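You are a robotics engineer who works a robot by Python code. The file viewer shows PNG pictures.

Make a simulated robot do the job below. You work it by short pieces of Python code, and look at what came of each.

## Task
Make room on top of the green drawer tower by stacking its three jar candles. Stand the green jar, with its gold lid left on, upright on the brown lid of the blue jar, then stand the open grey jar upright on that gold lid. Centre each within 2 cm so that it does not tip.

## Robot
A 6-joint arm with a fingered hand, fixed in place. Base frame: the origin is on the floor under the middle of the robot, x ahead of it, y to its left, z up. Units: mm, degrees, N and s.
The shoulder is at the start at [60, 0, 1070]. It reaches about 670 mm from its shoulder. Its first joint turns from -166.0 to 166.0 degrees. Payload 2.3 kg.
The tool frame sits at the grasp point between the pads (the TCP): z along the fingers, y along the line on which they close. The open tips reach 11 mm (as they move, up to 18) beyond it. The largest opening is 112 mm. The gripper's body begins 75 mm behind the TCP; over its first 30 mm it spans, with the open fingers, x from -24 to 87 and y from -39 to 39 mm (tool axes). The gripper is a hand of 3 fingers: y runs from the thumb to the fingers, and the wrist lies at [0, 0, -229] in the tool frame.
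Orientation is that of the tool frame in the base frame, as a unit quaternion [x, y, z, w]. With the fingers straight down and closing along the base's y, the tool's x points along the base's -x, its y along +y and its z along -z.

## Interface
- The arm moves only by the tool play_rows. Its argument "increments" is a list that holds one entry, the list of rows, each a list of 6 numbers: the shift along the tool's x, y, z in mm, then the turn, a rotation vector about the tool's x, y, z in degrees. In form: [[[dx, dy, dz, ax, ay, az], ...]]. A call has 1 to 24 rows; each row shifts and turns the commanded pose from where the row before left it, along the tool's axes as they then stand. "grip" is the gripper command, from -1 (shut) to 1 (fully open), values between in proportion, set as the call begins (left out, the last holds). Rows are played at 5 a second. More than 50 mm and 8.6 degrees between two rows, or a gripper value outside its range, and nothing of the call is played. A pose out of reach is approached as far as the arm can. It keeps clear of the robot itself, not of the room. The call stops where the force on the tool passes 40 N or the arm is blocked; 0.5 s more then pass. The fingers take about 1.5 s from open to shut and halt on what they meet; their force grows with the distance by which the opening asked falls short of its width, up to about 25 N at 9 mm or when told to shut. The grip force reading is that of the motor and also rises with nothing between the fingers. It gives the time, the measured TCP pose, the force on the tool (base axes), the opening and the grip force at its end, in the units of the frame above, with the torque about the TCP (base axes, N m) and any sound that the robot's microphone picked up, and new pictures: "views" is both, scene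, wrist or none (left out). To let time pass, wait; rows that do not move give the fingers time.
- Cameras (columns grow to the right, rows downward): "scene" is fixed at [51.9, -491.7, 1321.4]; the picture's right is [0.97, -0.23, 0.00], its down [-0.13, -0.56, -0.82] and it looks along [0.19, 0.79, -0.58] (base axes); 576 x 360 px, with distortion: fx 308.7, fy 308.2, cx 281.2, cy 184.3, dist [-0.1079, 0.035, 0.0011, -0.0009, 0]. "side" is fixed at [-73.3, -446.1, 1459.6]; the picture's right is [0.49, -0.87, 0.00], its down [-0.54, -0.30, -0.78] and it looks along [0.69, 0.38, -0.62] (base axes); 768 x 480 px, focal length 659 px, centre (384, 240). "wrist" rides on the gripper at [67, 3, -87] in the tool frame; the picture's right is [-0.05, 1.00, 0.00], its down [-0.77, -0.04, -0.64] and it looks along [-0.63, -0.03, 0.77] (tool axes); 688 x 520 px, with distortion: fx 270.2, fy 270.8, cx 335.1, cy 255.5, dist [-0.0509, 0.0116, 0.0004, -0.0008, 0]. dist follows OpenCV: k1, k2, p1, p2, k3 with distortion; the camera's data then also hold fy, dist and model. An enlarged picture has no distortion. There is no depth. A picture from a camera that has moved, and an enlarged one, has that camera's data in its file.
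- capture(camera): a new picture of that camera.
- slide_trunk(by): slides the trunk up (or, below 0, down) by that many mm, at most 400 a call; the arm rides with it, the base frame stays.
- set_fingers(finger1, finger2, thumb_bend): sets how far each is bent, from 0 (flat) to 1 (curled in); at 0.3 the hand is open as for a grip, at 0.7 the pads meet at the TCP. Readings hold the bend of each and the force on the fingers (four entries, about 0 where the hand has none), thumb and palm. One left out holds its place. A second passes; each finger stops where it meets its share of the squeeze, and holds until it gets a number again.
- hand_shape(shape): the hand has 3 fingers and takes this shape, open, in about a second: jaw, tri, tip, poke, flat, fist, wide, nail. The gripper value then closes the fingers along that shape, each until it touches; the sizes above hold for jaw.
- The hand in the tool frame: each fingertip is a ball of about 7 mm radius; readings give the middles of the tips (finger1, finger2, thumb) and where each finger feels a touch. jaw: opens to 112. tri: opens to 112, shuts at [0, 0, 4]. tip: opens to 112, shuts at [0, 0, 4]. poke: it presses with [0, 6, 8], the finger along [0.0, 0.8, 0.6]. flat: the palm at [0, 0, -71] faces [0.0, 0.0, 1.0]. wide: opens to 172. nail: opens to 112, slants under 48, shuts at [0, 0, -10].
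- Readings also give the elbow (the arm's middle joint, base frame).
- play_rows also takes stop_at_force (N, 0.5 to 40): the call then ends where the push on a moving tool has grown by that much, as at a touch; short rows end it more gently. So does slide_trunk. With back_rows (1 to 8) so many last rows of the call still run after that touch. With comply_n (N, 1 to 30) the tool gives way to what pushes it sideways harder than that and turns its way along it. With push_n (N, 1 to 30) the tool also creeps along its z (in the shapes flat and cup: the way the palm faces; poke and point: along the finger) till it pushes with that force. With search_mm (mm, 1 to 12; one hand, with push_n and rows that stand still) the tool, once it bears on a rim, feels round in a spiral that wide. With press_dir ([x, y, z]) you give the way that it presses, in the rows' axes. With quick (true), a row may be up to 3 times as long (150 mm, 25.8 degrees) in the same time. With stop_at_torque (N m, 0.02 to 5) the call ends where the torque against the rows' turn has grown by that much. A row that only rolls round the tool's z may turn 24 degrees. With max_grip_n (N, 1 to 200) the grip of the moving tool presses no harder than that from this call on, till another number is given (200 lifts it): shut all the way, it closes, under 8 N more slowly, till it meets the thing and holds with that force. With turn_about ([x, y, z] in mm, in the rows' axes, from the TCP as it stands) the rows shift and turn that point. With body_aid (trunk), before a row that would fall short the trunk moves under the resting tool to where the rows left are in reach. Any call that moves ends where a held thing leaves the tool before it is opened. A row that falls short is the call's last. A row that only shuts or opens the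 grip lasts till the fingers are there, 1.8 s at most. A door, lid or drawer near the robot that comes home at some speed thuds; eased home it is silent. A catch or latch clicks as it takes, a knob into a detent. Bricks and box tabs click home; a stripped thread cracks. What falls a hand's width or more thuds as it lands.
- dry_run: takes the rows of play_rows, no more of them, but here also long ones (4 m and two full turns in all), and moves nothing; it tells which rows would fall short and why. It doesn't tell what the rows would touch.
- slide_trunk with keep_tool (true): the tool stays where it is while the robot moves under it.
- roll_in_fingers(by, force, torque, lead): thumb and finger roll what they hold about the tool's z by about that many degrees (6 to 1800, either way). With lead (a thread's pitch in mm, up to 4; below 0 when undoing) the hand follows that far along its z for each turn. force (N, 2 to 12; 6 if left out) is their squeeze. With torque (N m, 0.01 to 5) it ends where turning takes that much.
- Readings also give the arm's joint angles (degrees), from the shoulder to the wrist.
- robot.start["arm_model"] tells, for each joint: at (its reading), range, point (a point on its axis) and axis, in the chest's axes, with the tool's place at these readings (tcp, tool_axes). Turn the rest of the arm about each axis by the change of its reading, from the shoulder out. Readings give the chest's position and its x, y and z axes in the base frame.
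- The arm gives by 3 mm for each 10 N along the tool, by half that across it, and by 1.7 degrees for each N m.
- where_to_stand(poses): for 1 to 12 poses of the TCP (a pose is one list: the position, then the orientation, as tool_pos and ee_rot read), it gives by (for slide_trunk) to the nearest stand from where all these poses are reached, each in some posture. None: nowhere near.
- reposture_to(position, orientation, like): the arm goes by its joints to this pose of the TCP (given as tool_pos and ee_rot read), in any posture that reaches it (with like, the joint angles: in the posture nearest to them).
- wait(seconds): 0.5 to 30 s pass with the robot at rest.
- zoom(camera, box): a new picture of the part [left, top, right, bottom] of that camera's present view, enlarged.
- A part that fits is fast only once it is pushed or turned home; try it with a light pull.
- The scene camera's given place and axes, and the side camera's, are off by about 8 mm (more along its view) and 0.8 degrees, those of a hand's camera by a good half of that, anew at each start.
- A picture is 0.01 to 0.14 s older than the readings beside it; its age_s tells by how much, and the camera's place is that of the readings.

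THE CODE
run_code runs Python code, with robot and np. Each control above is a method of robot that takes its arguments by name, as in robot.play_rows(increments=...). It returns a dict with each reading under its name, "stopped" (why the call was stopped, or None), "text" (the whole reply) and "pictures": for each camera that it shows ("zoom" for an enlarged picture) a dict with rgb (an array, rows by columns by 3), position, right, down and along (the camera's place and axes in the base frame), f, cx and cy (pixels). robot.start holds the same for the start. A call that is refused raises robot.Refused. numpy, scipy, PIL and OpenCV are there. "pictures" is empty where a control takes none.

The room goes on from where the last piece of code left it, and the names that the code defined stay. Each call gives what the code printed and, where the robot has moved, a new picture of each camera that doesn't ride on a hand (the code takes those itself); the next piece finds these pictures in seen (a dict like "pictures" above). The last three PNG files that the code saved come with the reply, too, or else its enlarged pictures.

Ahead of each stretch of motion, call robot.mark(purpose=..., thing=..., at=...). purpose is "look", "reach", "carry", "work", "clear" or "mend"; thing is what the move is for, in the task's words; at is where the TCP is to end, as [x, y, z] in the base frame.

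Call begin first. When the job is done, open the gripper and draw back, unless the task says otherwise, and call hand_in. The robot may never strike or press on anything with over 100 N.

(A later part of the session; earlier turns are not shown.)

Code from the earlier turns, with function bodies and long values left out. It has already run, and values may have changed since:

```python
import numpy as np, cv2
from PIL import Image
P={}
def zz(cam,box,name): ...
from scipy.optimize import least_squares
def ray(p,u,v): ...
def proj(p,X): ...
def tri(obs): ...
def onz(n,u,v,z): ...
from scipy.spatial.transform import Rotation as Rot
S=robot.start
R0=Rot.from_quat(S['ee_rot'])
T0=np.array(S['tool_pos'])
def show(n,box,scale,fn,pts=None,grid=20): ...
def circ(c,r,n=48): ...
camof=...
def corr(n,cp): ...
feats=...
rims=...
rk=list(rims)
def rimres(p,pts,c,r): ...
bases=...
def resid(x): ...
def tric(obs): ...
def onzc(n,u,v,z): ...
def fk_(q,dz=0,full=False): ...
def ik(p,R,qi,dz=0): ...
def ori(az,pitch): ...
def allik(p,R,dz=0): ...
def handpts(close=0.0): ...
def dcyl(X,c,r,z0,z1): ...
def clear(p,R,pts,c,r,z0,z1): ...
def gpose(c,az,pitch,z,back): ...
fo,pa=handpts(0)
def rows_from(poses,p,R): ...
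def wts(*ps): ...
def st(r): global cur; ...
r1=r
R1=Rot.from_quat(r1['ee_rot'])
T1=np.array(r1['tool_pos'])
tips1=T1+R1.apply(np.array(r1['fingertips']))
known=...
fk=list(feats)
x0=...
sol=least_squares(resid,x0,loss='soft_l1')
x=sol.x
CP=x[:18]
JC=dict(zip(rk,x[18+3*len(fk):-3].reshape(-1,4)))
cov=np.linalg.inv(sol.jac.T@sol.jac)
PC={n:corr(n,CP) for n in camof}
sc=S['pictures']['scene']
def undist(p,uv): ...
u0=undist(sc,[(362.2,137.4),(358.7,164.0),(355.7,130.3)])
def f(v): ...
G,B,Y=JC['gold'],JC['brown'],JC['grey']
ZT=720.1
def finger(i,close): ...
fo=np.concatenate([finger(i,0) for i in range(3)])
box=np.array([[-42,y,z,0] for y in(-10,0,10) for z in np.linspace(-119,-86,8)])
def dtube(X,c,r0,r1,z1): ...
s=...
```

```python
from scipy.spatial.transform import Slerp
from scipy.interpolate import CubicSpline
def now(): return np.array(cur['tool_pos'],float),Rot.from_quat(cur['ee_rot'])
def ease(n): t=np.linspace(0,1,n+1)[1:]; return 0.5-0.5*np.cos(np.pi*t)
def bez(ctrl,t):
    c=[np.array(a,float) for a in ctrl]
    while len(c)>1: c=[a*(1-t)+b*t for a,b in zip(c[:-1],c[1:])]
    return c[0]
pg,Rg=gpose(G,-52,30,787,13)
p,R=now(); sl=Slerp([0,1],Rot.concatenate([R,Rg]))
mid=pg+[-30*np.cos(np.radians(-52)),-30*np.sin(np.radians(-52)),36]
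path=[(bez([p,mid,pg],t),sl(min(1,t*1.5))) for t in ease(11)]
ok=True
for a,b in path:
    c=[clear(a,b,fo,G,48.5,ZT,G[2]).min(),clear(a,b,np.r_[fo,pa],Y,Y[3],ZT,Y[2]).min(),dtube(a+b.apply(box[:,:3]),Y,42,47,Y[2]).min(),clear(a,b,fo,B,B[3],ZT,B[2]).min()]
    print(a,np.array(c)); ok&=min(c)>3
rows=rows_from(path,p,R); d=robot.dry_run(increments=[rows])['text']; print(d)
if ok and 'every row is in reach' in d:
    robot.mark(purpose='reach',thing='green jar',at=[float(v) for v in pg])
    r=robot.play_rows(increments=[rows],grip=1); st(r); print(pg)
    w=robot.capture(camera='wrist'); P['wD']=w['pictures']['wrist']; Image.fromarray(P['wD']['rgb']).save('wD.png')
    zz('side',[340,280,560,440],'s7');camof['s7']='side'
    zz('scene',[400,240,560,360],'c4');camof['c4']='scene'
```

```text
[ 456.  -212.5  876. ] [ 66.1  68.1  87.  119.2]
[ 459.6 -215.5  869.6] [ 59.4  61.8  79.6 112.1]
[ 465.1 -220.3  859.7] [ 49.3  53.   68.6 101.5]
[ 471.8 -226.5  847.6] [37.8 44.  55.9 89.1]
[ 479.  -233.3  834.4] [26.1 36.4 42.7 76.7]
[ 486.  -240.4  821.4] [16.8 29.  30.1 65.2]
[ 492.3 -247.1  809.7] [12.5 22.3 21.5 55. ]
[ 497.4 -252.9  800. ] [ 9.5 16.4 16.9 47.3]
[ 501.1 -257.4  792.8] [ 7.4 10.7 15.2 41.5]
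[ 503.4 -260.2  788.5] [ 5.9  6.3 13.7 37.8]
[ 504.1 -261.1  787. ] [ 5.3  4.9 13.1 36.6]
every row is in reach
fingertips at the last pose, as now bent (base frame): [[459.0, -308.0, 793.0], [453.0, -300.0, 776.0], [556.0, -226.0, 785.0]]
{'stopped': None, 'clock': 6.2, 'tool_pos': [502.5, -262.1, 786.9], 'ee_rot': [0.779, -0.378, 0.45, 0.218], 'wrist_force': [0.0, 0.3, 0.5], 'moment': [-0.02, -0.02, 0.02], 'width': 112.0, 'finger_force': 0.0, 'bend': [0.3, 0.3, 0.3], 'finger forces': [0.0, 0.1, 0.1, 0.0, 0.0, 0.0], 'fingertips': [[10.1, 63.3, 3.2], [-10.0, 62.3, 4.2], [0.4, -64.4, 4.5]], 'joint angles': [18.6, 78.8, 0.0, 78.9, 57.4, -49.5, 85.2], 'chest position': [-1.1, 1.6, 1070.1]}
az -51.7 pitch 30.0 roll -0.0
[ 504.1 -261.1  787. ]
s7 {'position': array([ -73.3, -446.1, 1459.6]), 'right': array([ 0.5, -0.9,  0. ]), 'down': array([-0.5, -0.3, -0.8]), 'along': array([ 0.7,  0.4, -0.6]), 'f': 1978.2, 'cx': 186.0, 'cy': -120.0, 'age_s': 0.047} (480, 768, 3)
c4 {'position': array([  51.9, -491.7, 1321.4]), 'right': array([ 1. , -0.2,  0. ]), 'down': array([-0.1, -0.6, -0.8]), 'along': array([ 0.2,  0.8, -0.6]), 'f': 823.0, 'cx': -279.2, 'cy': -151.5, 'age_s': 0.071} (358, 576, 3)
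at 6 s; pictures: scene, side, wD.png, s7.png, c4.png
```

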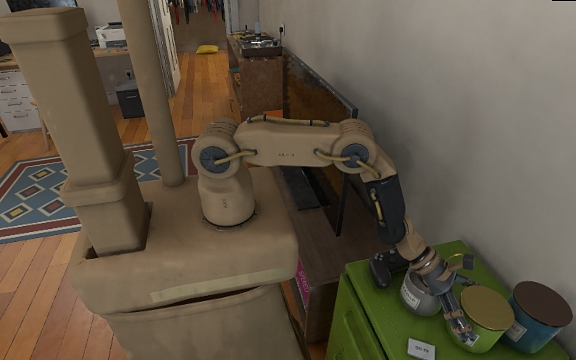

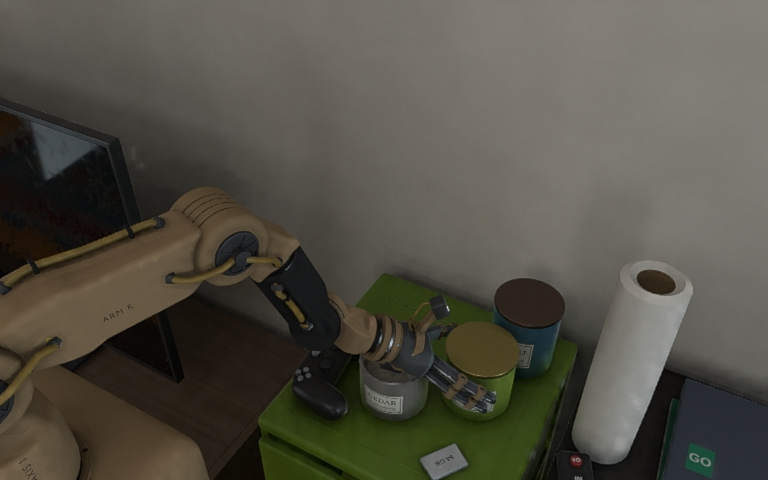

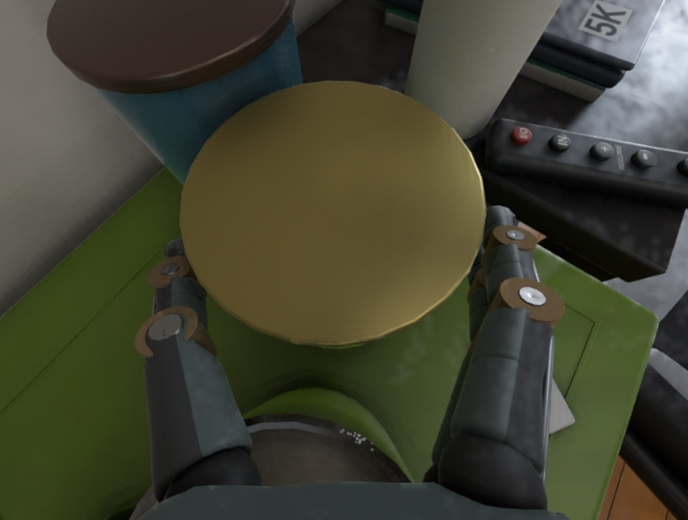

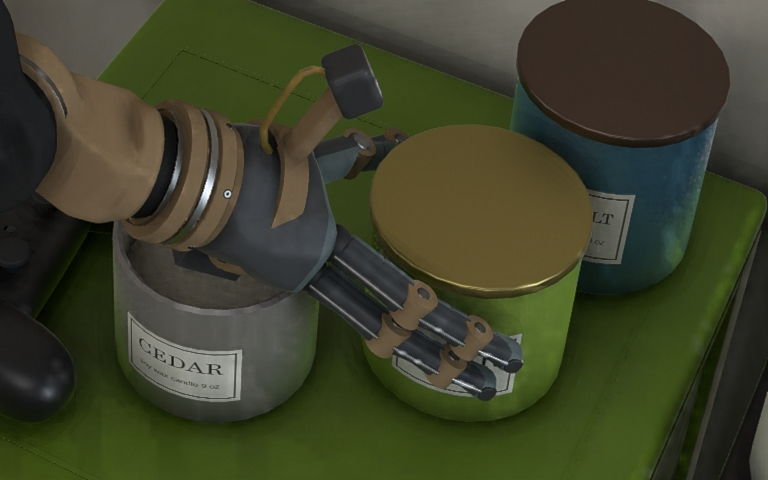

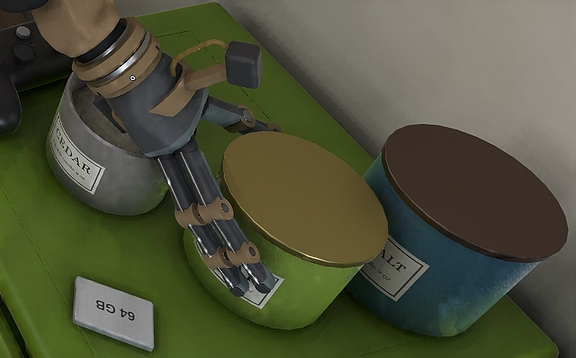

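```python
r2=cur
robot.mark(purpose='reach',thing='green jar',at=[float(v) for v in cur['tool_pos']])
r=robot.play_rows(increments=[[[0,0,0,0,0,0]]],grip=-1); st(r); print(r['text'])
r3=r
w=robot.capture(camera='wrist'); P['wE']=w['pictures']['wrist']; Image.fromarray(P['wE']['rgb']).save('wE.png')
zz('side',[340,280,560,440],'s8');camof['s8']='side'
zz('scene',[400,240,560,360],'c5');camof['c5']='scene'
```

```text
{'stopped': None, 'clock': 7.9, 'tool_pos': [502.4, -262.1, 787.0], 'ee_rot': [0.779, -0.378, 0.45, 0.218], 'wrist_force': [-0.3, -0.6, -0.6], 'moment': [0.06, -0.02, 0.06], 'width': 86.4, 'finger_force': 25.0, 'bend': [0.39, 0.41, 0.39], 'finger forces': [6.5, 6.6, 0.1, 0.0, 12.2, 0.1], 'fingertips': [[10.1, 50.2, 4.6], [-10.8, 48.2, 5.1], [-0.5, -48.7, 3.8]], 'joint angles': [18.6, 78.7, 0.0, 79.0, 57.3, -49.5, 85.3], 'chest position': [-1.2, 1.5, 1070.1]}
az -51.7 pitch 30.0 roll -0.0
clock: 7.9
tool_pos: [502.4, -262.1, 787.0]
ee_rot: [0.779, -0.378, 0.45, 0.218]
wrist_force: [-0.3, -0.6, -0.6]
mean force: [-0.17, 0.05, -0.03]
moment: [0.06, -0.02, 0.06]
width: 86.4
finger_force: 25.0
shape: jaw
bend: [0.39, 0.41, 0.39]
finger forces: [6.5, 6.6, 0.1, 0.0, 12.2, 0.1]
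fingertips: [[10.1, 50.2, 4.6], [-10.8, 48.2, 5.1], [-0.5, -48.7, 3.8]]
touch: [[8.5, 46.3, 3.3], [-8.6, 43.0, 5.0], [0.7, -45.0, 5.3]]
joint angles: [18.6, 78.7, 0.0, 79.0, 57.3, -49.5, 85.3]
elbow: [275.4, -73.0, 1085.3]
joints allow a turn about the tool's z of: [80.0, -250.0]
trunk travel left (down, up): [-425.0, 165.0]
chest position: [-1.2, 1.5, 1070.1]
chest axes: [[1.0, 0.0, 0.0002], [0.0, 1.0, -0.0006], [-0.0002, 0.0006, 1.0]]
s8 {'position': array([ -73.3, -446.1, 1459.6]), 'right': array([ 0.5, -0.9,  0. ]), 'down': array([-0.5, -0.3, -0.8]), 'along': array([ 0.7,  0.4, -0.6]), 'f': 1978.2, 'cx': 186.0, 'cy': -120.0, 'age_s': 0.083} (480, 768, 3)
c5 {'position': array([  51.9, -491.7, 1321.4]), 'right': array([ 1. , -0.2,  0. ]), 'down': array([-0.1, -0.6, -0.8]), 'along': array([ 0.2,  0.8, -0.6]), 'f': 823.0, 'cx': -279.2, 'cy': -151.5, 'age_s': 0.04} (358, 576, 3)
at 8 s; pictures: scene, side, wE.png, s8.png, c5.png
```

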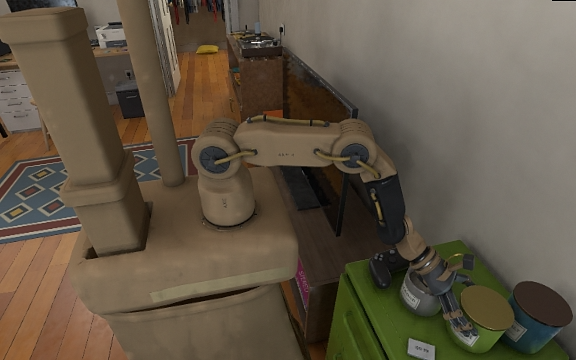

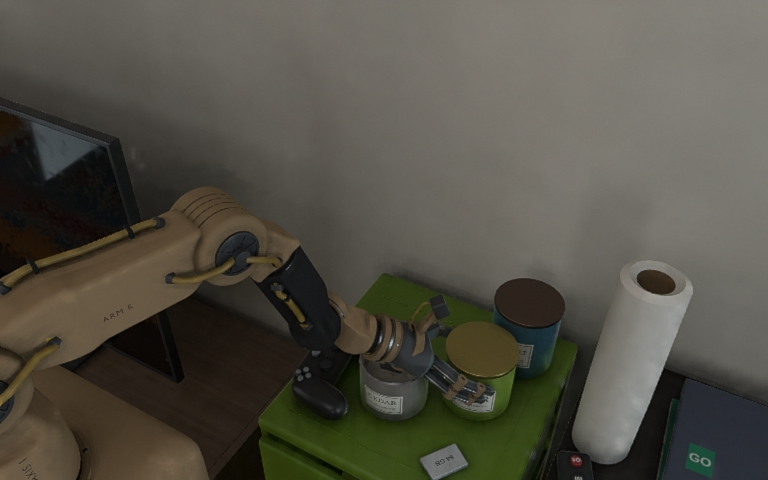

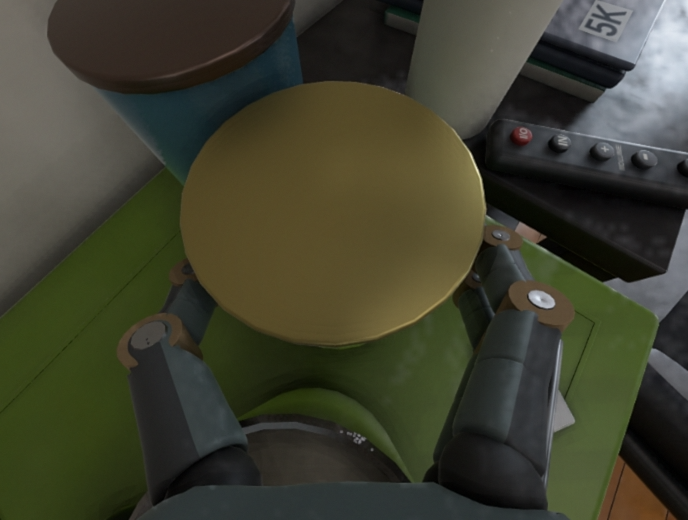

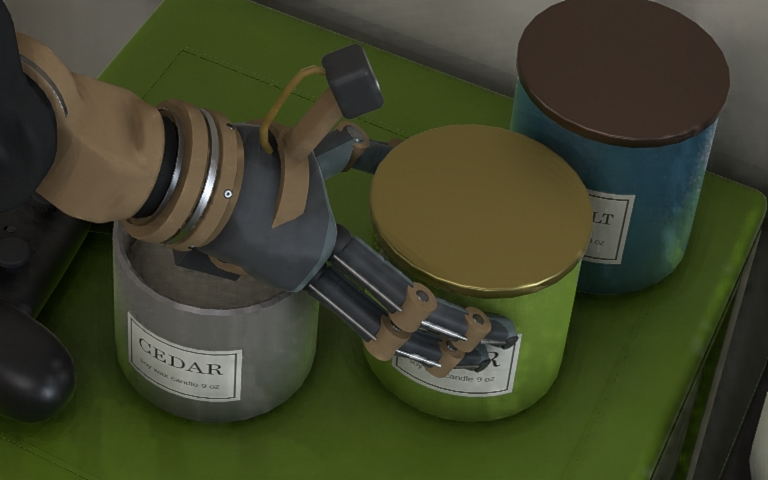

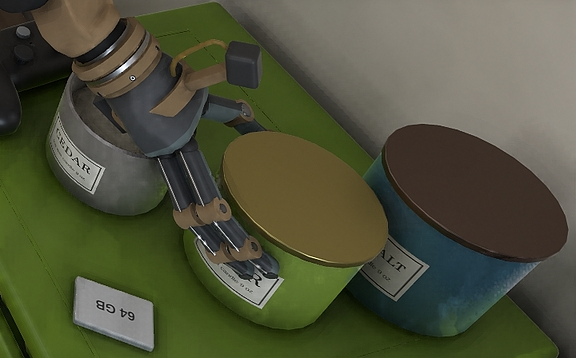

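```python
p,R=now(); tgt=p+[-6,-1,30]
path=[(p+(tgt-p)*t,R) for t in ease(5)]
robot.mark(purpose='carry',thing='green jar',at=[float(v) for v in tgt])
r=robot.play_rows(increments=[rows_from(path,p,R)]); st(r); print(r.get('touch'))
r4=r
w=robot.capture(camera='wrist'); P['wF']=w['pictures']['wrist']; Image.fromarray(P['wF']['rgb']).save('wF.png')
zz('side',[340,280,560,440],'s9');camof['s9']='side'
zz('scene',[400,240,560,360],'c6');camof['c6']='scene'
```

```text
{'stopped': None, 'clock': 9.6, 'tool_pos': [497.5, -263.6, 816.1], 'ee_rot': [0.78, -0.377, 0.45, 0.217], 'wrist_force': [-0.2, 0.2, -4.7], 'moment': [0.04, 0.05, -0.05], 'width': 72.1, 'finger_force': 24.6, 'bend': [0.43, 0.44, 0.47], 'finger forces': [9.8, 11.1, 0.0, 0.0, 20.5, 0.1], 'fingertips': [[9.9, 44.4, 5.0], [-9.3, 42.4, 5.2], [-0.1, -44.4, 4.0]], 'joint angles': [19.2, 71.0, 0.0, 87.2, 56.4, -49.5, 85.8], 'chest position': [0.6, 1.8, 1069.5]}
az -51.5 pitch 30.1 roll -0.0
[[10.3, 40.2, 5.8], [-8.9, 38.8, 5.9], [-0.2, -39.7, 6.2]]
s9 {'position': array([ -73.3, -446.1, 1459.6]), 'right': array([ 0.5, -0.9,  0. ]), 'down': array([-0.5, -0.3, -0.8]), 'along': array([ 0.7,  0.4, -0.6]), 'f': 1978.2, 'cx': 186.0, 'cy': -120.0, 'age_s': 0.069} (480, 768, 3)
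c6 {'position': array([  51.9, -491.7, 1321.4]), 'right': array([ 1. , -0.2,  0. ]), 'down': array([-0.1, -0.6, -0.8]), 'along': array([ 0.2,  0.8, -0.6]), 'f': 823.0, 'cx': -279.2, 'cy': -151.5, 'age_s': 0.093} (358, 576, 3)
at 10 s; pictures: scene, side, wF.png, s9.png, c6.png
```

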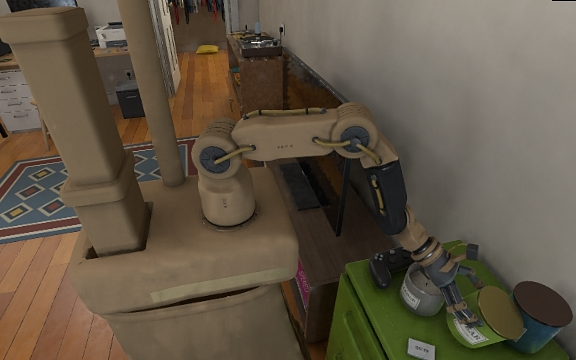

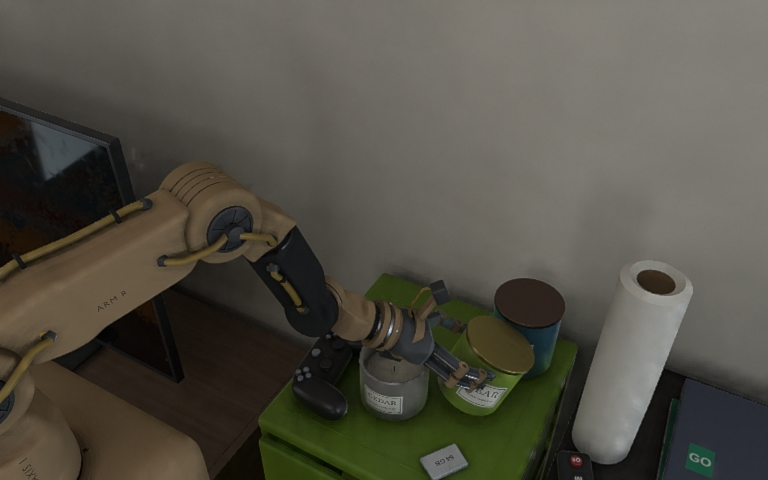

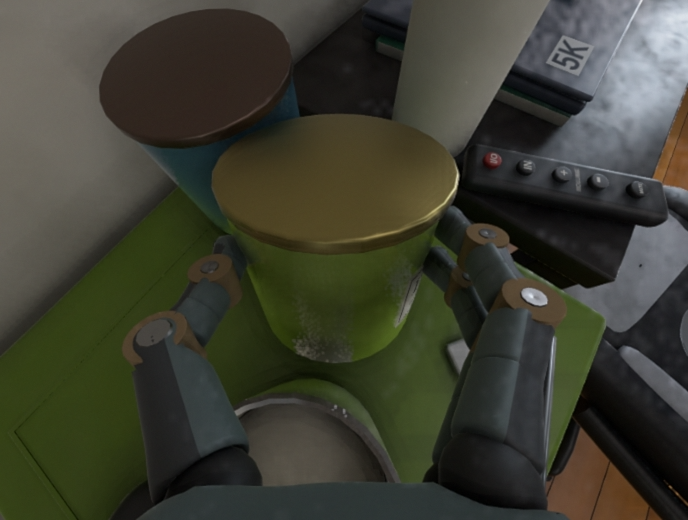

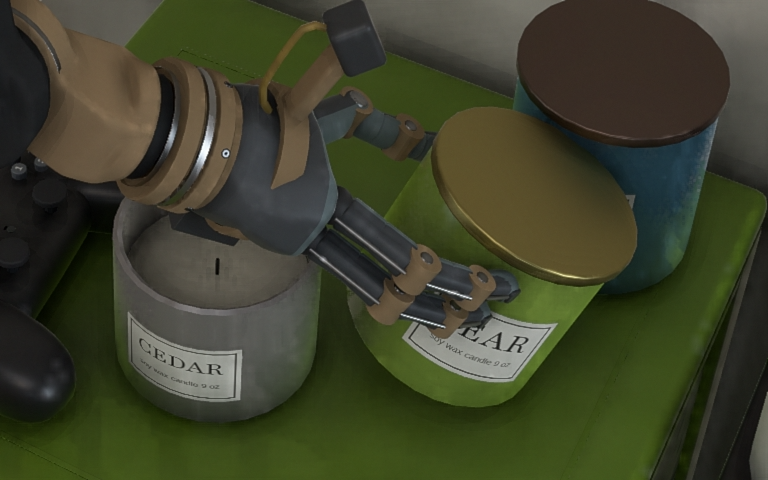

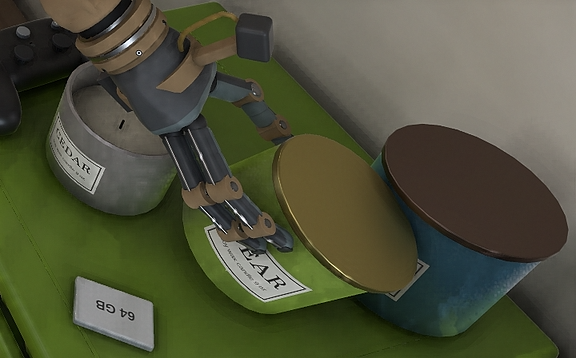

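```python
camof['wF']='wrist';camof['wE']='wrist';camof['wD']='wrist'
PC={n:corr(n,CP) for n in camof}
def circ3(c,ax,r,n=360):
    ax=ax/np.linalg.norm(ax); u=np.cross(ax,[0,1,0.]);u/=np.linalg.norm(u);v=np.cross(ax,u);a=np.linspace(0,2*np.pi,n,endpoint=False)
    return c+r*(np.outer(np.cos(a),u)+np.outer(np.sin(a),v))
def res3(n,pts,c,ax,r):
    pts=np.array(pts,float)
    if 'dist' in P[n]: pts=undist(P[n],pts)
    q=proj(PC[n],circ3(c,ax,r)); out=[]
    for u,v in pts:
        d=np.hypot(q[:,0]-u,q[:,1]-v); i=d.argmin(); t=q[(i+1)%360]-q[i-1]; nn=np.array([t[1],-t[0]]);nn/=np.linalg.norm(nn)
        out.append((np.array([u,v])-q[i])@nn)
    return np.array(out)
def fitlid(obs,c0,r=48.3):
    def f(v):
        ax=np.array([v[3],v[4],1.]); return np.concatenate([res3(n,p,v[:3],ax,r) for n,p in obs.items()])
    s=least_squares(f,list(c0)+[0.0,0.0][:5-len(c0)],loss='soft_l1'); v=s.x; ax=np.array([v[3],v[4],1.]);ax/=np.linalg.norm(ax)
    print('centre',v[:3],'tilt %.1f toward az %.0f'%(np.degrees(np.arccos(ax[2])),np.degrees(np.arctan2(ax[1],ax[0]))),'rms %.2f'%np.sqrt(np.mean(s.fun**2)))
    return v[:3],ax
print('before:'); c0_,a0_=fitlid({'wE':[(180,215),(195,158),(240,110),(290,86),(335,81),(390,89),(440,115),(475,160),(486,212),(470,268),(425,315),(375,338),(330,343),(280,335),(230,310),(195,268)],'s8':[(371,200),(385,160),(420,135),(470,125),(520,133),(565,161),(589,200),(575,262),(540,284),(495,291),(440,280),(395,250)]},[512,-271,817])
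c1_,a1_=fitlid({'wF':[(212,187),(225,152),(265,125),(335,114),(400,122),(443,147),(458,175),(445,205),(400,230),(335,243),(270,237),(228,215)],
 's9':[(434,150),(448,120),(485,107),(540,118),(590,152),(625,198),(636,240),(618,270),(580,277),(530,263),(480,230),(447,190)],
 'c6':[(279,160),(288,139),(310,134),(350,156),(390,200),(414,245),(416,275),(395,291),(365,281),(325,247),(292,200)]},[525,-290,830,.3,-.4])
Hg=817-ZT
bc=c1_-a1_*Hg; ring=circ3(bc,a1_,45.5); low=ring[ring[:,2].argmin()]
print('base centre',bc,'lowest',low)
p,R=now(); gp=p+R.apply([0,0,5.9]); d=gp-bc; h=d@a1_; print('grip point',gp,'height in jar',h,'radial',d-h*a1_,np.linalg.norm(d-h*a1_))
print('gap to blue',dcyl(np.concatenate([circ3(c1_-a1_*t,a1_,48.3) for t in np.arange(0,97,3)]),B,48.6,ZT,832).min())
print(r4['text'])
```

```text
before:
centre [ 511.4 -272.7  817.6] tilt 0.3 toward az -72 rms 0.81
centre [ 519.7 -293.1  831.1] tilt 21.6 toward az -54 rms 2.42
base centre [ 498.7 -264.4  741. ] lowest [ 523.6 -298.6  724.3]
grip point [ 500.7 -267.6  813.1] height in jar 68.45481594784178 radial [-12.9  17.1   8.5] 23.025916035257374
gap to blue -3.7062547735798006
clock: 9.6
tool_pos: [497.5, -263.6, 816.1]
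ee_rot: [0.78, -0.377, 0.45, 0.217]
wrist_force: [-0.2, 0.2, -4.7]
moment: [0.04, 0.05, -0.05]
width: 72.1
finger_force: 24.6
shape: jaw
bend: [0.43, 0.44, 0.47]
finger forces: [9.8, 11.1, 0.0, 0.0, 20.5, 0.1]
fingertips: [[9.9, 44.4, 5.0], [-9.3, 42.4, 5.2], [-0.1, -44.4, 4.0]]
touch: [[10.3, 40.2, 5.8], [-8.9, 38.8, 5.9], [-0.2, -39.7, 6.2]]
joint angles: [19.2, 71.0, 0.0, 87.2, 56.4, -49.5, 85.8]
elbow: [273.0, -72.4, 1115.7]
joints allow a turn about the tool's z of: [80.0, -250.0]
trunk travel left (down, up): [-425.0, 165.0]
chest position: [0.6, 1.8, 1069.5]
chest axes: [[1.0, 0.0, -0.0004], [0.0, 1.0, -0.0003], [0.0004, 0.0003, 1.0]]
at 10 s; pictures: none, as the robot has not moved
```

```python
zz('side',[430,290,560,425],'s10');camof['s10']='side'
zz('wrist',[190,90,480,380],'wG');camof['wG']='wrist'
zz('scene',[440,270,576,360],'c7');camof['c7']='scene'
PC={n:corr(n,CP) for n in camof}
def overlay(n,curves,fn,scale=1.5):
    im=np.clip((P[n]['rgb']/255.)**0.7*255,0,255).astype(np.uint8); im=cv2.resize(im,None,fx=scale,fy=scale,interpolation=cv2.INTER_CUBIC)
    for X in curves:
        for u,v in proj(PC[n],X): cv2.circle(im,(int(round((u+.5)*scale-.5)),int(round((v+.5)*scale-.5))),1,(255,0,0),-1)
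    Image.fromarray(im).save(fn)
cur_c=[circ3(c1_,a1_,48.3,40),circ3(bc+3*a1_,a1_,46,40),circ3(B[:3],np.array([0,0,1.]),B[3],40)]
overlay('s10',cur_c,'a.png');overlay('wG',cur_c,'b.png');overlay('c7',cur_c,'c.png',2)
```

```text
s10 {'position': array([ -73.3, -446.1, 1459.6]), 'right': array([ 0.5, -0.9,  0. ]), 'down': array([-0.5, -0.3, -0.8]), 'along': array([ 0.7,  0.4, -0.6]), 'f': 2344.5, 'cx': -10.7, 'cy': -177.8, 'age_s': 0.069} (480, 768, 3)
wG {'position': array([ 470.6, -233.7,  919.1]), 'right': array([-0.8, -0.6, -0. ]), 'down': array([-0.6,  0.8, -0.3]), 'along': array([ 0.2, -0.3, -0.9]), 'f': 468.1, 'cx': 343.6, 'cy': 295.5, 'age_s': 0.053} (516, 688, 3)
c7 {'position': array([  51.9, -491.7, 1321.4]), 'right': array([ 1. , -0.2,  0. ]), 'down': array([-0.1, -0.6, -0.8]), 'along': array([ 0.2,  0.8, -0.6]), 'f': 1077.7, 'cx': -558.9, 'cy': -310.3, 'age_s': 0.093} (358, 576, 3)
at 10 s; pictures: a.png, b.png, c.png
```

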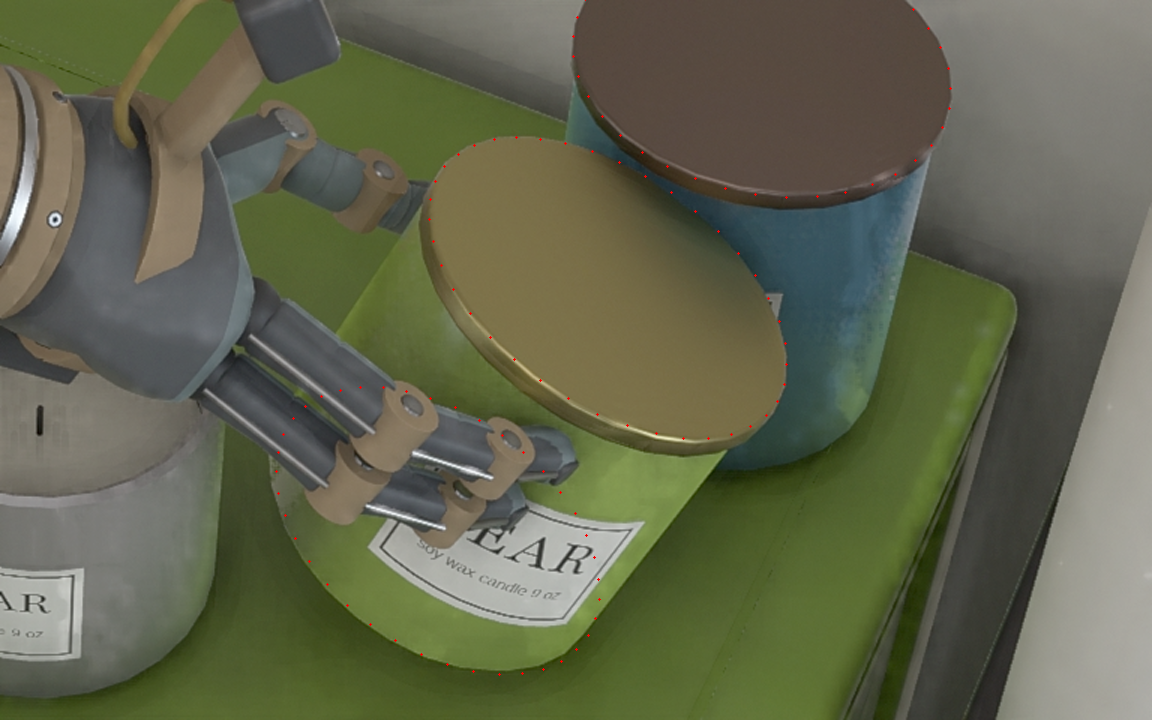

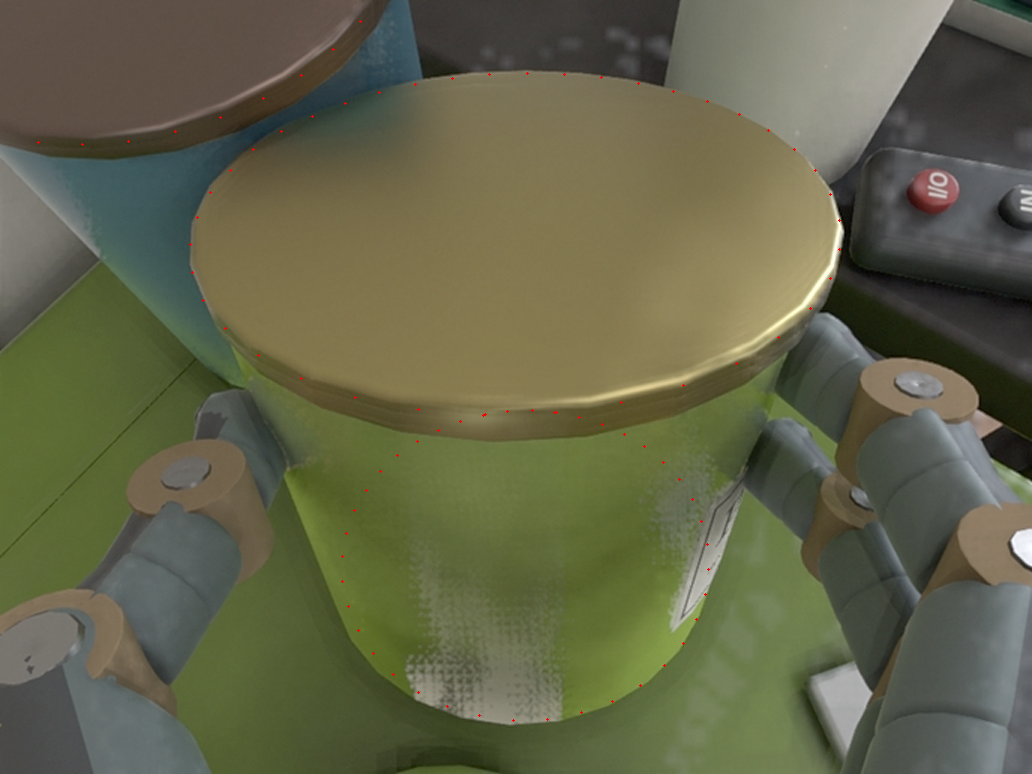

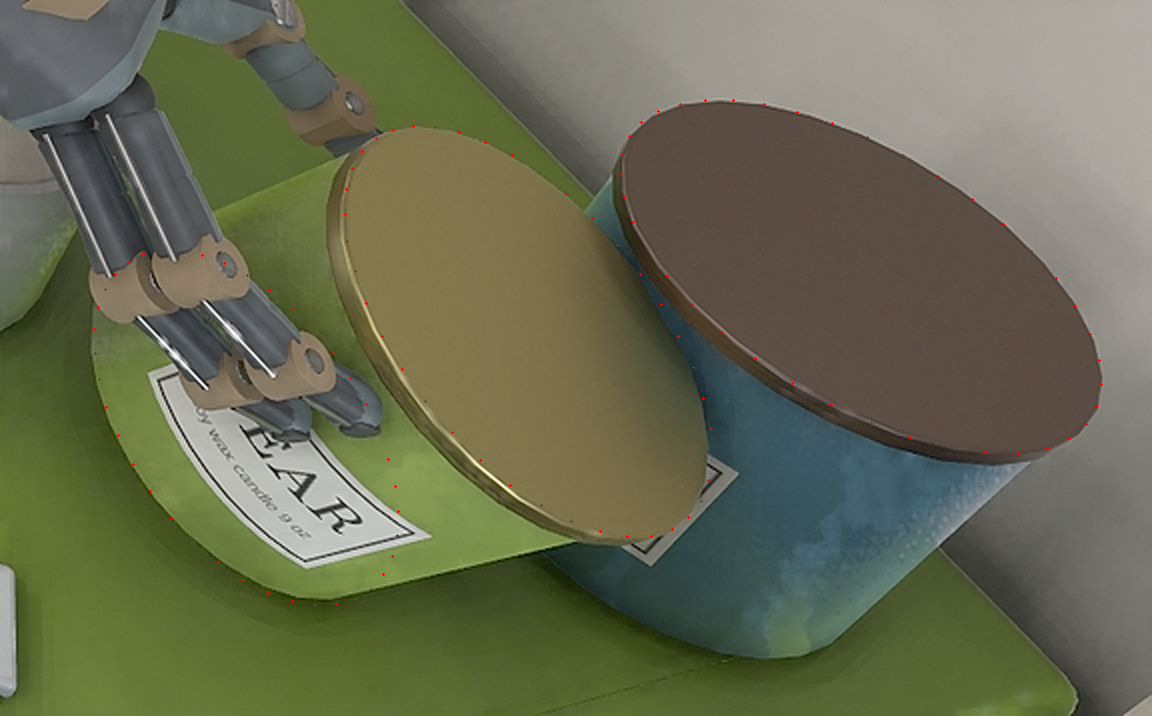

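```python
p,R=now()
def dirv(az): a=np.radians(az); return np.array([np.cos(a),np.sin(a),0])
shift=np.array([-3,-22,0.])
gap=low[2]-ZT
tiltax=np.cross(a1_,[0,0,1.]); ang=np.arcsin(np.linalg.norm(tiltax)); tiltax/=np.linalg.norm(tiltax)
E=low+shift-[0,0,gap]; g0=gp+shift-[0,0,gap]
def posefromgrip(g,Rr): return g-Rr.apply([0,0,5.9]),Rr
path=[]
for t in(.15,.45,.8,1): path.append(posefromgrip(gp+shift*t-np.array([0,0,gap])*t**2,R))
for t in np.array([.08,.2,.35,.5,.65,.78,.88,.96,1.0]):
    Rr=Rot.from_rotvec(-tiltax*np.radians(4)*t)*R
    path.append(posefromgrip(E+Rot.from_rotvec(tiltax*ang*t).apply(g0-E),Rr))
fcl=np.concatenate([finger(i,0) for i in range(3)])
for a,b in path:
    z=b.apply([0,0,1]); print(a,'pitch %.1f'%-np.degrees(np.arcsin(z[2])),'fing %.1f palm %.1f box %.1f'%(clear(a,b,fcl,Y,Y[3],ZT,Y[2]).min(),clear(a,b,pa,Y,Y[3],ZT,Y[2]).min(),dtube(a+b.apply(box[:,:3]),Y,42,47,Y[2]).min()))
Gn=E+Rot.from_rotvec(tiltax*ang).apply(bc+shift-[0,0,gap]-E); print('new centre',Gn)
print(robot.dry_run(increments=[rows_from(path,p,R)])['text'])
for pitch in(26,30):
  for az2 in(-29,-34):
    ps=[gpose(Gn,-55,pitch,784,3),gpose(Gn,-55,pitch,915,3),gpose(B,az2,pitch,915,3),gpose(B,az2,pitch,890,3)]
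    print(pitch,az2,robot.dry_run(increments=[rows_from(ps,p,R)])['text'].split('\n')[0],ik(*ps[2],[28,70,0,50,30,-15,70])[0],ik(*ps[3],[28,70,0,50,30,-15,70])[0])
```

```text
[ 497.1 -266.9  816. ] pitch 30.1 fing 33.4 palm 33.9 box 24.9
[ 496.1 -273.5  815.3] pitch 30.1 fing 34.2 palm 33.2 box 23.6
[ 495.1 -281.2  813.4] pitch 30.1 fing 34.6 palm 31.5 box 21.9
[ 494.5 -285.6  811.9] pitch 30.1 fing 34.7 palm 30.1 box 20.3
[ 492.9 -283.5  810.7] pitch 30.4 fing 32.6 palm 29.3 box 19.6
[ 490.6 -280.3  808.8] pitch 30.9 fing 29.5 palm 28.1 box 18.5
[ 487.9 -276.5  806.2] pitch 31.5 fing 25.4 palm 26.0 box 17.0
[ 485.2 -272.8  803.3] pitch 32.1 fing 21.2 palm 23.9 box 15.2
[ 482.6 -269.3  800.1] pitch 32.7 fing 16.7 palm 21.5 box 13.0
[ 480.4 -266.3  797.2] pitch 33.2 fing 12.7 palm 19.3 box 11.0
[ 478.8 -264.1  794.8] pitch 33.6 fing 9.7 palm 17.4 box 9.3
[ 477.6 -262.4  792.9] pitch 33.9 fing 7.2 palm 15.9 box 7.8
[ 477.  -261.6  791.9] pitch 34.1 fing 5.9 palm 15.1 box 7.1
new centre [ 493.8 -283.8  720.1]
every row is in reach
fingertips at the last pose, as now bent (base frame): [[448.0, -296.0, 798.0], [443.0, -286.0, 781.0], [513.0, -237.0, 791.0]]
26 -29 every row is in reach [28.3 72.8  0.  51.2  7.  -9.3 88.1] [ 28.3  77.8   0.   47.8   6.7 -11.1  89.2]
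26 -34 every row is in reach [ 25.8  73.4   0.   50.1  49.  -11.9  51.1] [ 25.8  78.4   0.   46.5  44.1 -13.1  56.7]
30 -29 every row is in reach [ 28.3  73.4   0.   45.9 -39.2   1.1 129. ] [28.3 78.2  0.  42.7 34.3 -1.3 56.7]
30 -34 every row is in reach [ 25.9  74.    0.   44.6 105.6  -8.3  -7.5] [25.9 78.9  0.  41.2 93.2 -8.1  4.9]
at 10 s; pictures: scene, side
```

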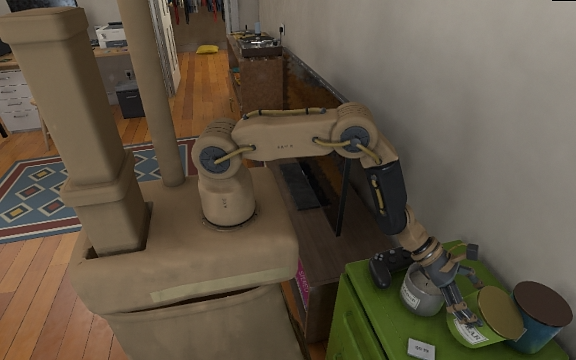

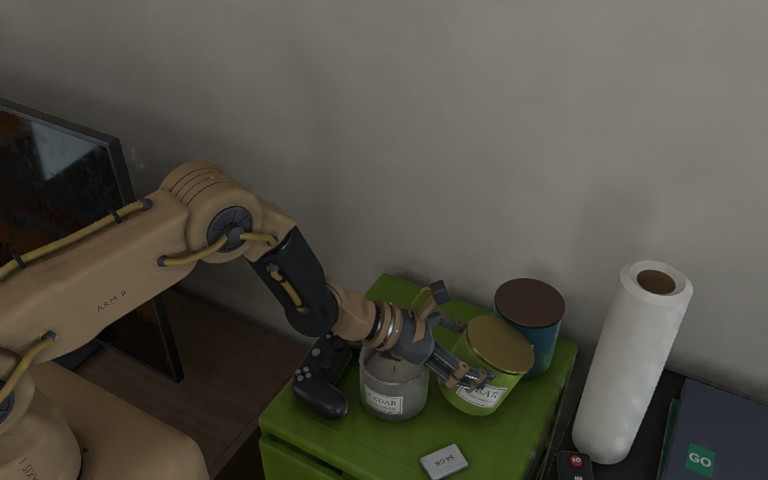

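```python
robot.mark(purpose='mend',thing='green jar',at=[float(v) for v in path[-1][0]])
r=robot.play_rows(increments=[rows_from(path,p,R)],stop_at_force=18); st(r); print(r.get('touch'), r['text'][-300:])
r5=r
w=robot.capture(camera='wrist'); P['wH']=w['pictures']['wrist']; Image.fromarray(P['wH']['rgb']).save('wH.png');camof['wH']='wrist'
zz('side',[340,290,560,450],'s11');camof['s11']='side'
zz('scene',[400,240,560,360],'c8');camof['c8']='scene'
```

```text
{'stopped': 'stopped in row 12: the held thing left the tool; the commanded pose is now the measured one', 'clock': 12.6, 'tool_pos': [479.8, -266.0, 798.3], 'ee_rot': [0.788, -0.387, 0.43, 0.21], 'wrist_force': [0.8, 1.3, -0.5], 'moment': [-0.03, -0.02, -0.02], 'width': 11.4, 'finger_force': 0.0, 'bend': [0.65, 0.66, 0.66], 'finger forces': [0.0, 0.0, 0.1, 0.1, 0.0, 0.0], 'fingertips': [[9.4, 14.0, 3.6], [-9.2, 12.0, 4.3], [0.1, -12.0, 3.2]], 'joint angles': [20.8, 71.8, 0.0, 89.6, 53.5, -48.8, 88.5], 'chest position': [-1.3, 1.3, 1070.1]}
az -52.2 pitch 32.8 roll -0.1
None low a turn about the tool's z of: [80.0, -260.0]
trunk travel left (down, up): [-425.0, 165.0]
chest position: [-1.3, 1.3, 1070.1]
chest axes: [[1.0, 0.0, 0.0002], [0.0, 1.0, -0.0006], [-0.0002, 0.0006, 1.0]]
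stopped in row 12: the held thing left the tool; the commanded pose is now the measured one
s11 {'position': array([ -73.3, -446.1, 1459.6]), 'right': array([ 0.5, -0.9,  0. ]), 'down': array([-0.5, -0.3, -0.8]), 'along': array([ 0.7,  0.4, -0.6]), 'f': 1978.2, 'cx': 186.0, 'cy': -150.0, 'age_s': 0.071} (480, 768, 3)
c8 {'position': array([  51.9, -491.7, 1321.4]), 'right': array([ 1. , -0.2,  0. ]), 'down': array([-0.1, -0.6, -0.8]), 'along': array([ 0.2,  0.8, -0.6]), 'f': 823.0, 'cx': -279.2, 'cy': -151.5, 'age_s': 0.094} (358, 576, 3)
at 13 s; pictures: scene, side, wH.png, s11.png, c8.png
```

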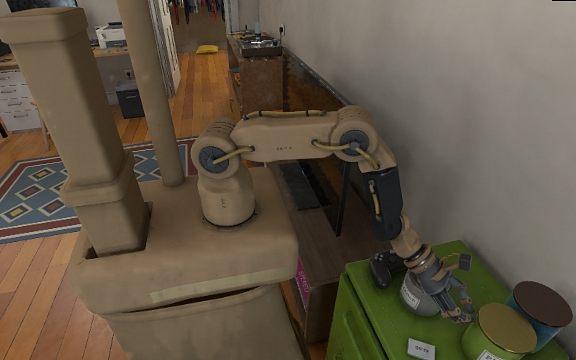

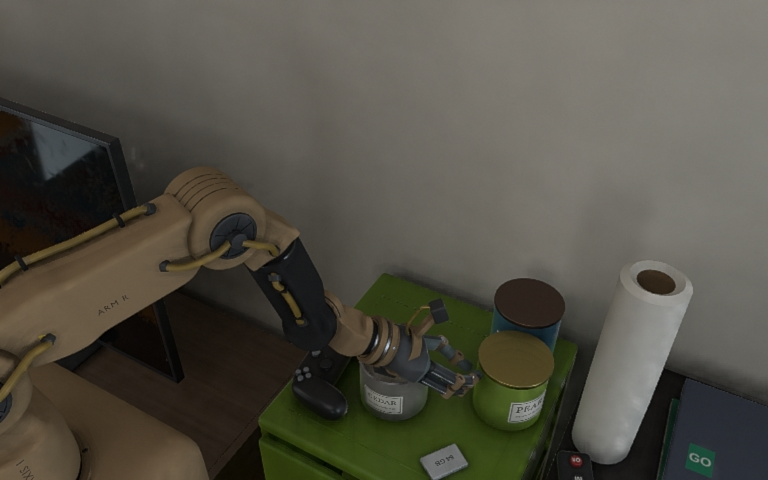

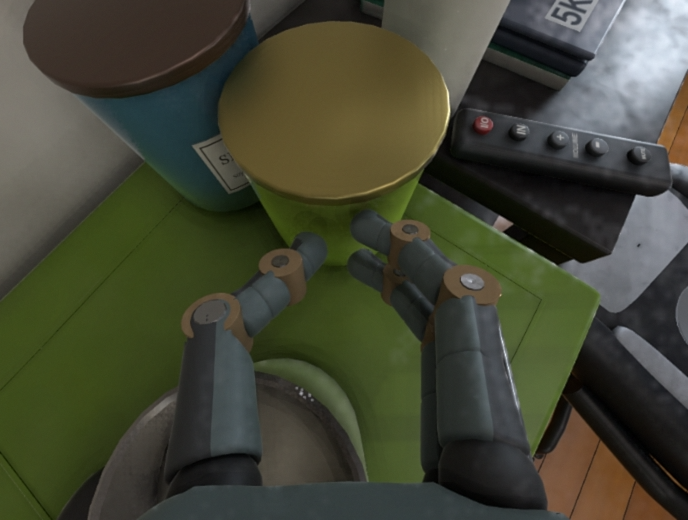

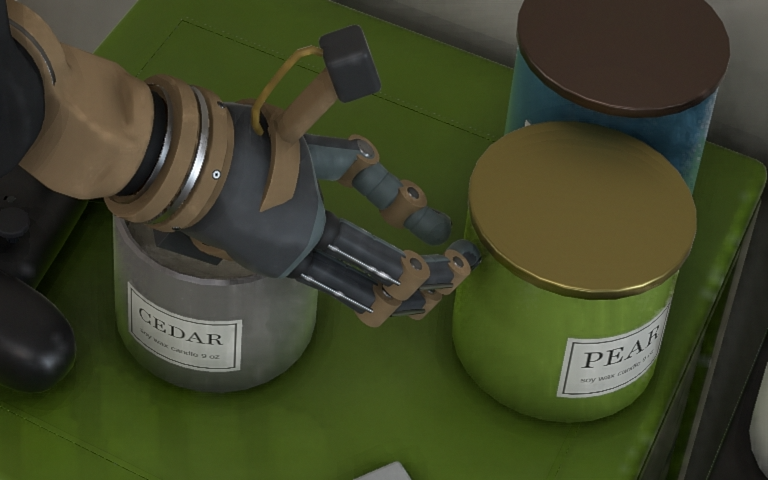

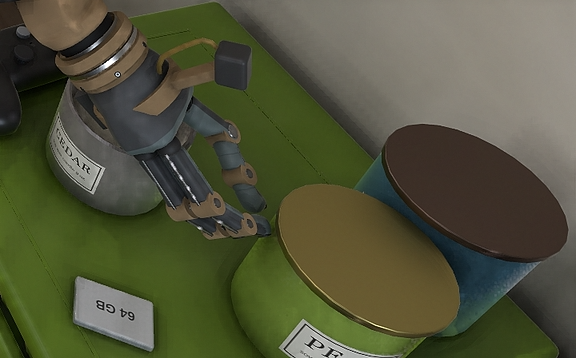

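```python
PC={n:corr(n,CP) for n in camof}
c2_,a2_=fitlid({'wH':[(219,113),(230,72),(265,38),(305,23),(345,21),(395,34),(433,63),(450,105),(440,143),(408,175),(365,193),(325,198),(280,190),(238,158)],
 's11':[(469,197),(484,158),(520,131),(570,122),(620,131),(665,160),(692,203),(680,258),(645,282),(595,290),(540,280),(495,250)],
 'c8':[(279,220),(290,195),(325,183),(370,194),(415,225),(448,268),(460,305),(445,328),(415,336),(365,322),(318,293),(288,255)]},[515,-315,817])
b2_,ab2_=fitlid({'s11':[(517,35),(527,5),(700,5),(727,42),(720,80),(690,99),(645,105),(590,97),(540,68)],'c8':[(384,147),(398,128),(425,123),(470,135),(520,165),(555,202),(568,232),(555,252),(525,257),(475,245),(425,215),(393,177)],'wH':[(23,35),(32,57),(65,78),(110,85),(170,73),(220,42),(243,10)]},B[:3],48.6)
print(B, 'dist green-blue',np.linalg.norm((c2_-b2_)[:2]),'green-grey',np.linalg.norm(c2_[:2]-Y[:2]))
cur_c=[circ3(c2_,a2_,48.3,40),circ3(np.array([c2_[0],c2_[1],723]),np.array([0,0,1.]),46,40),circ3(B[:3],np.array([0,0,1.]),B[3],40),circ3(Y[:3],np.array([0,0,1.]),Y[3],40)]
overlay('s11',cur_c,'a.png');overlay('c8',cur_c,'c.png',2)
TW=np.array([545,-447.]); 
print('towel', [onzc('wB',u,v,722) for u,v in((520,215),(545,258),(590,267),(630,245))],[onzc('s3',u,v,722) for u,v in((406,395),(425,435),(470,450),(508,430))])
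```

```text
centre [ 517.3 -316.5  817.1] tilt 0.4 toward az -122 rms 1.69
centre [ 610.5 -299.8  831.5] tilt 1.0 toward az 17 rms 3.23
[ 611.3 -299.5  832.    48.6] dist green-blue 94.66514672230012 green-grey 157.5265636960098
towel [array([ 552.8, -422.5,  722. ]), array([ 520.6, -406.1,  722. ]), array([ 496.6, -418.4,  722. ]), array([ 488.5, -447.7,  722. ])] [array([ 513.9, -409.4,  722. ]), array([ 488.2, -430.6,  722. ]), array([ 491.8, -461.2,  722. ]), array([ 520.9, -480.4,  722. ])]
at 13 s; pictures: a.png, c.png
```

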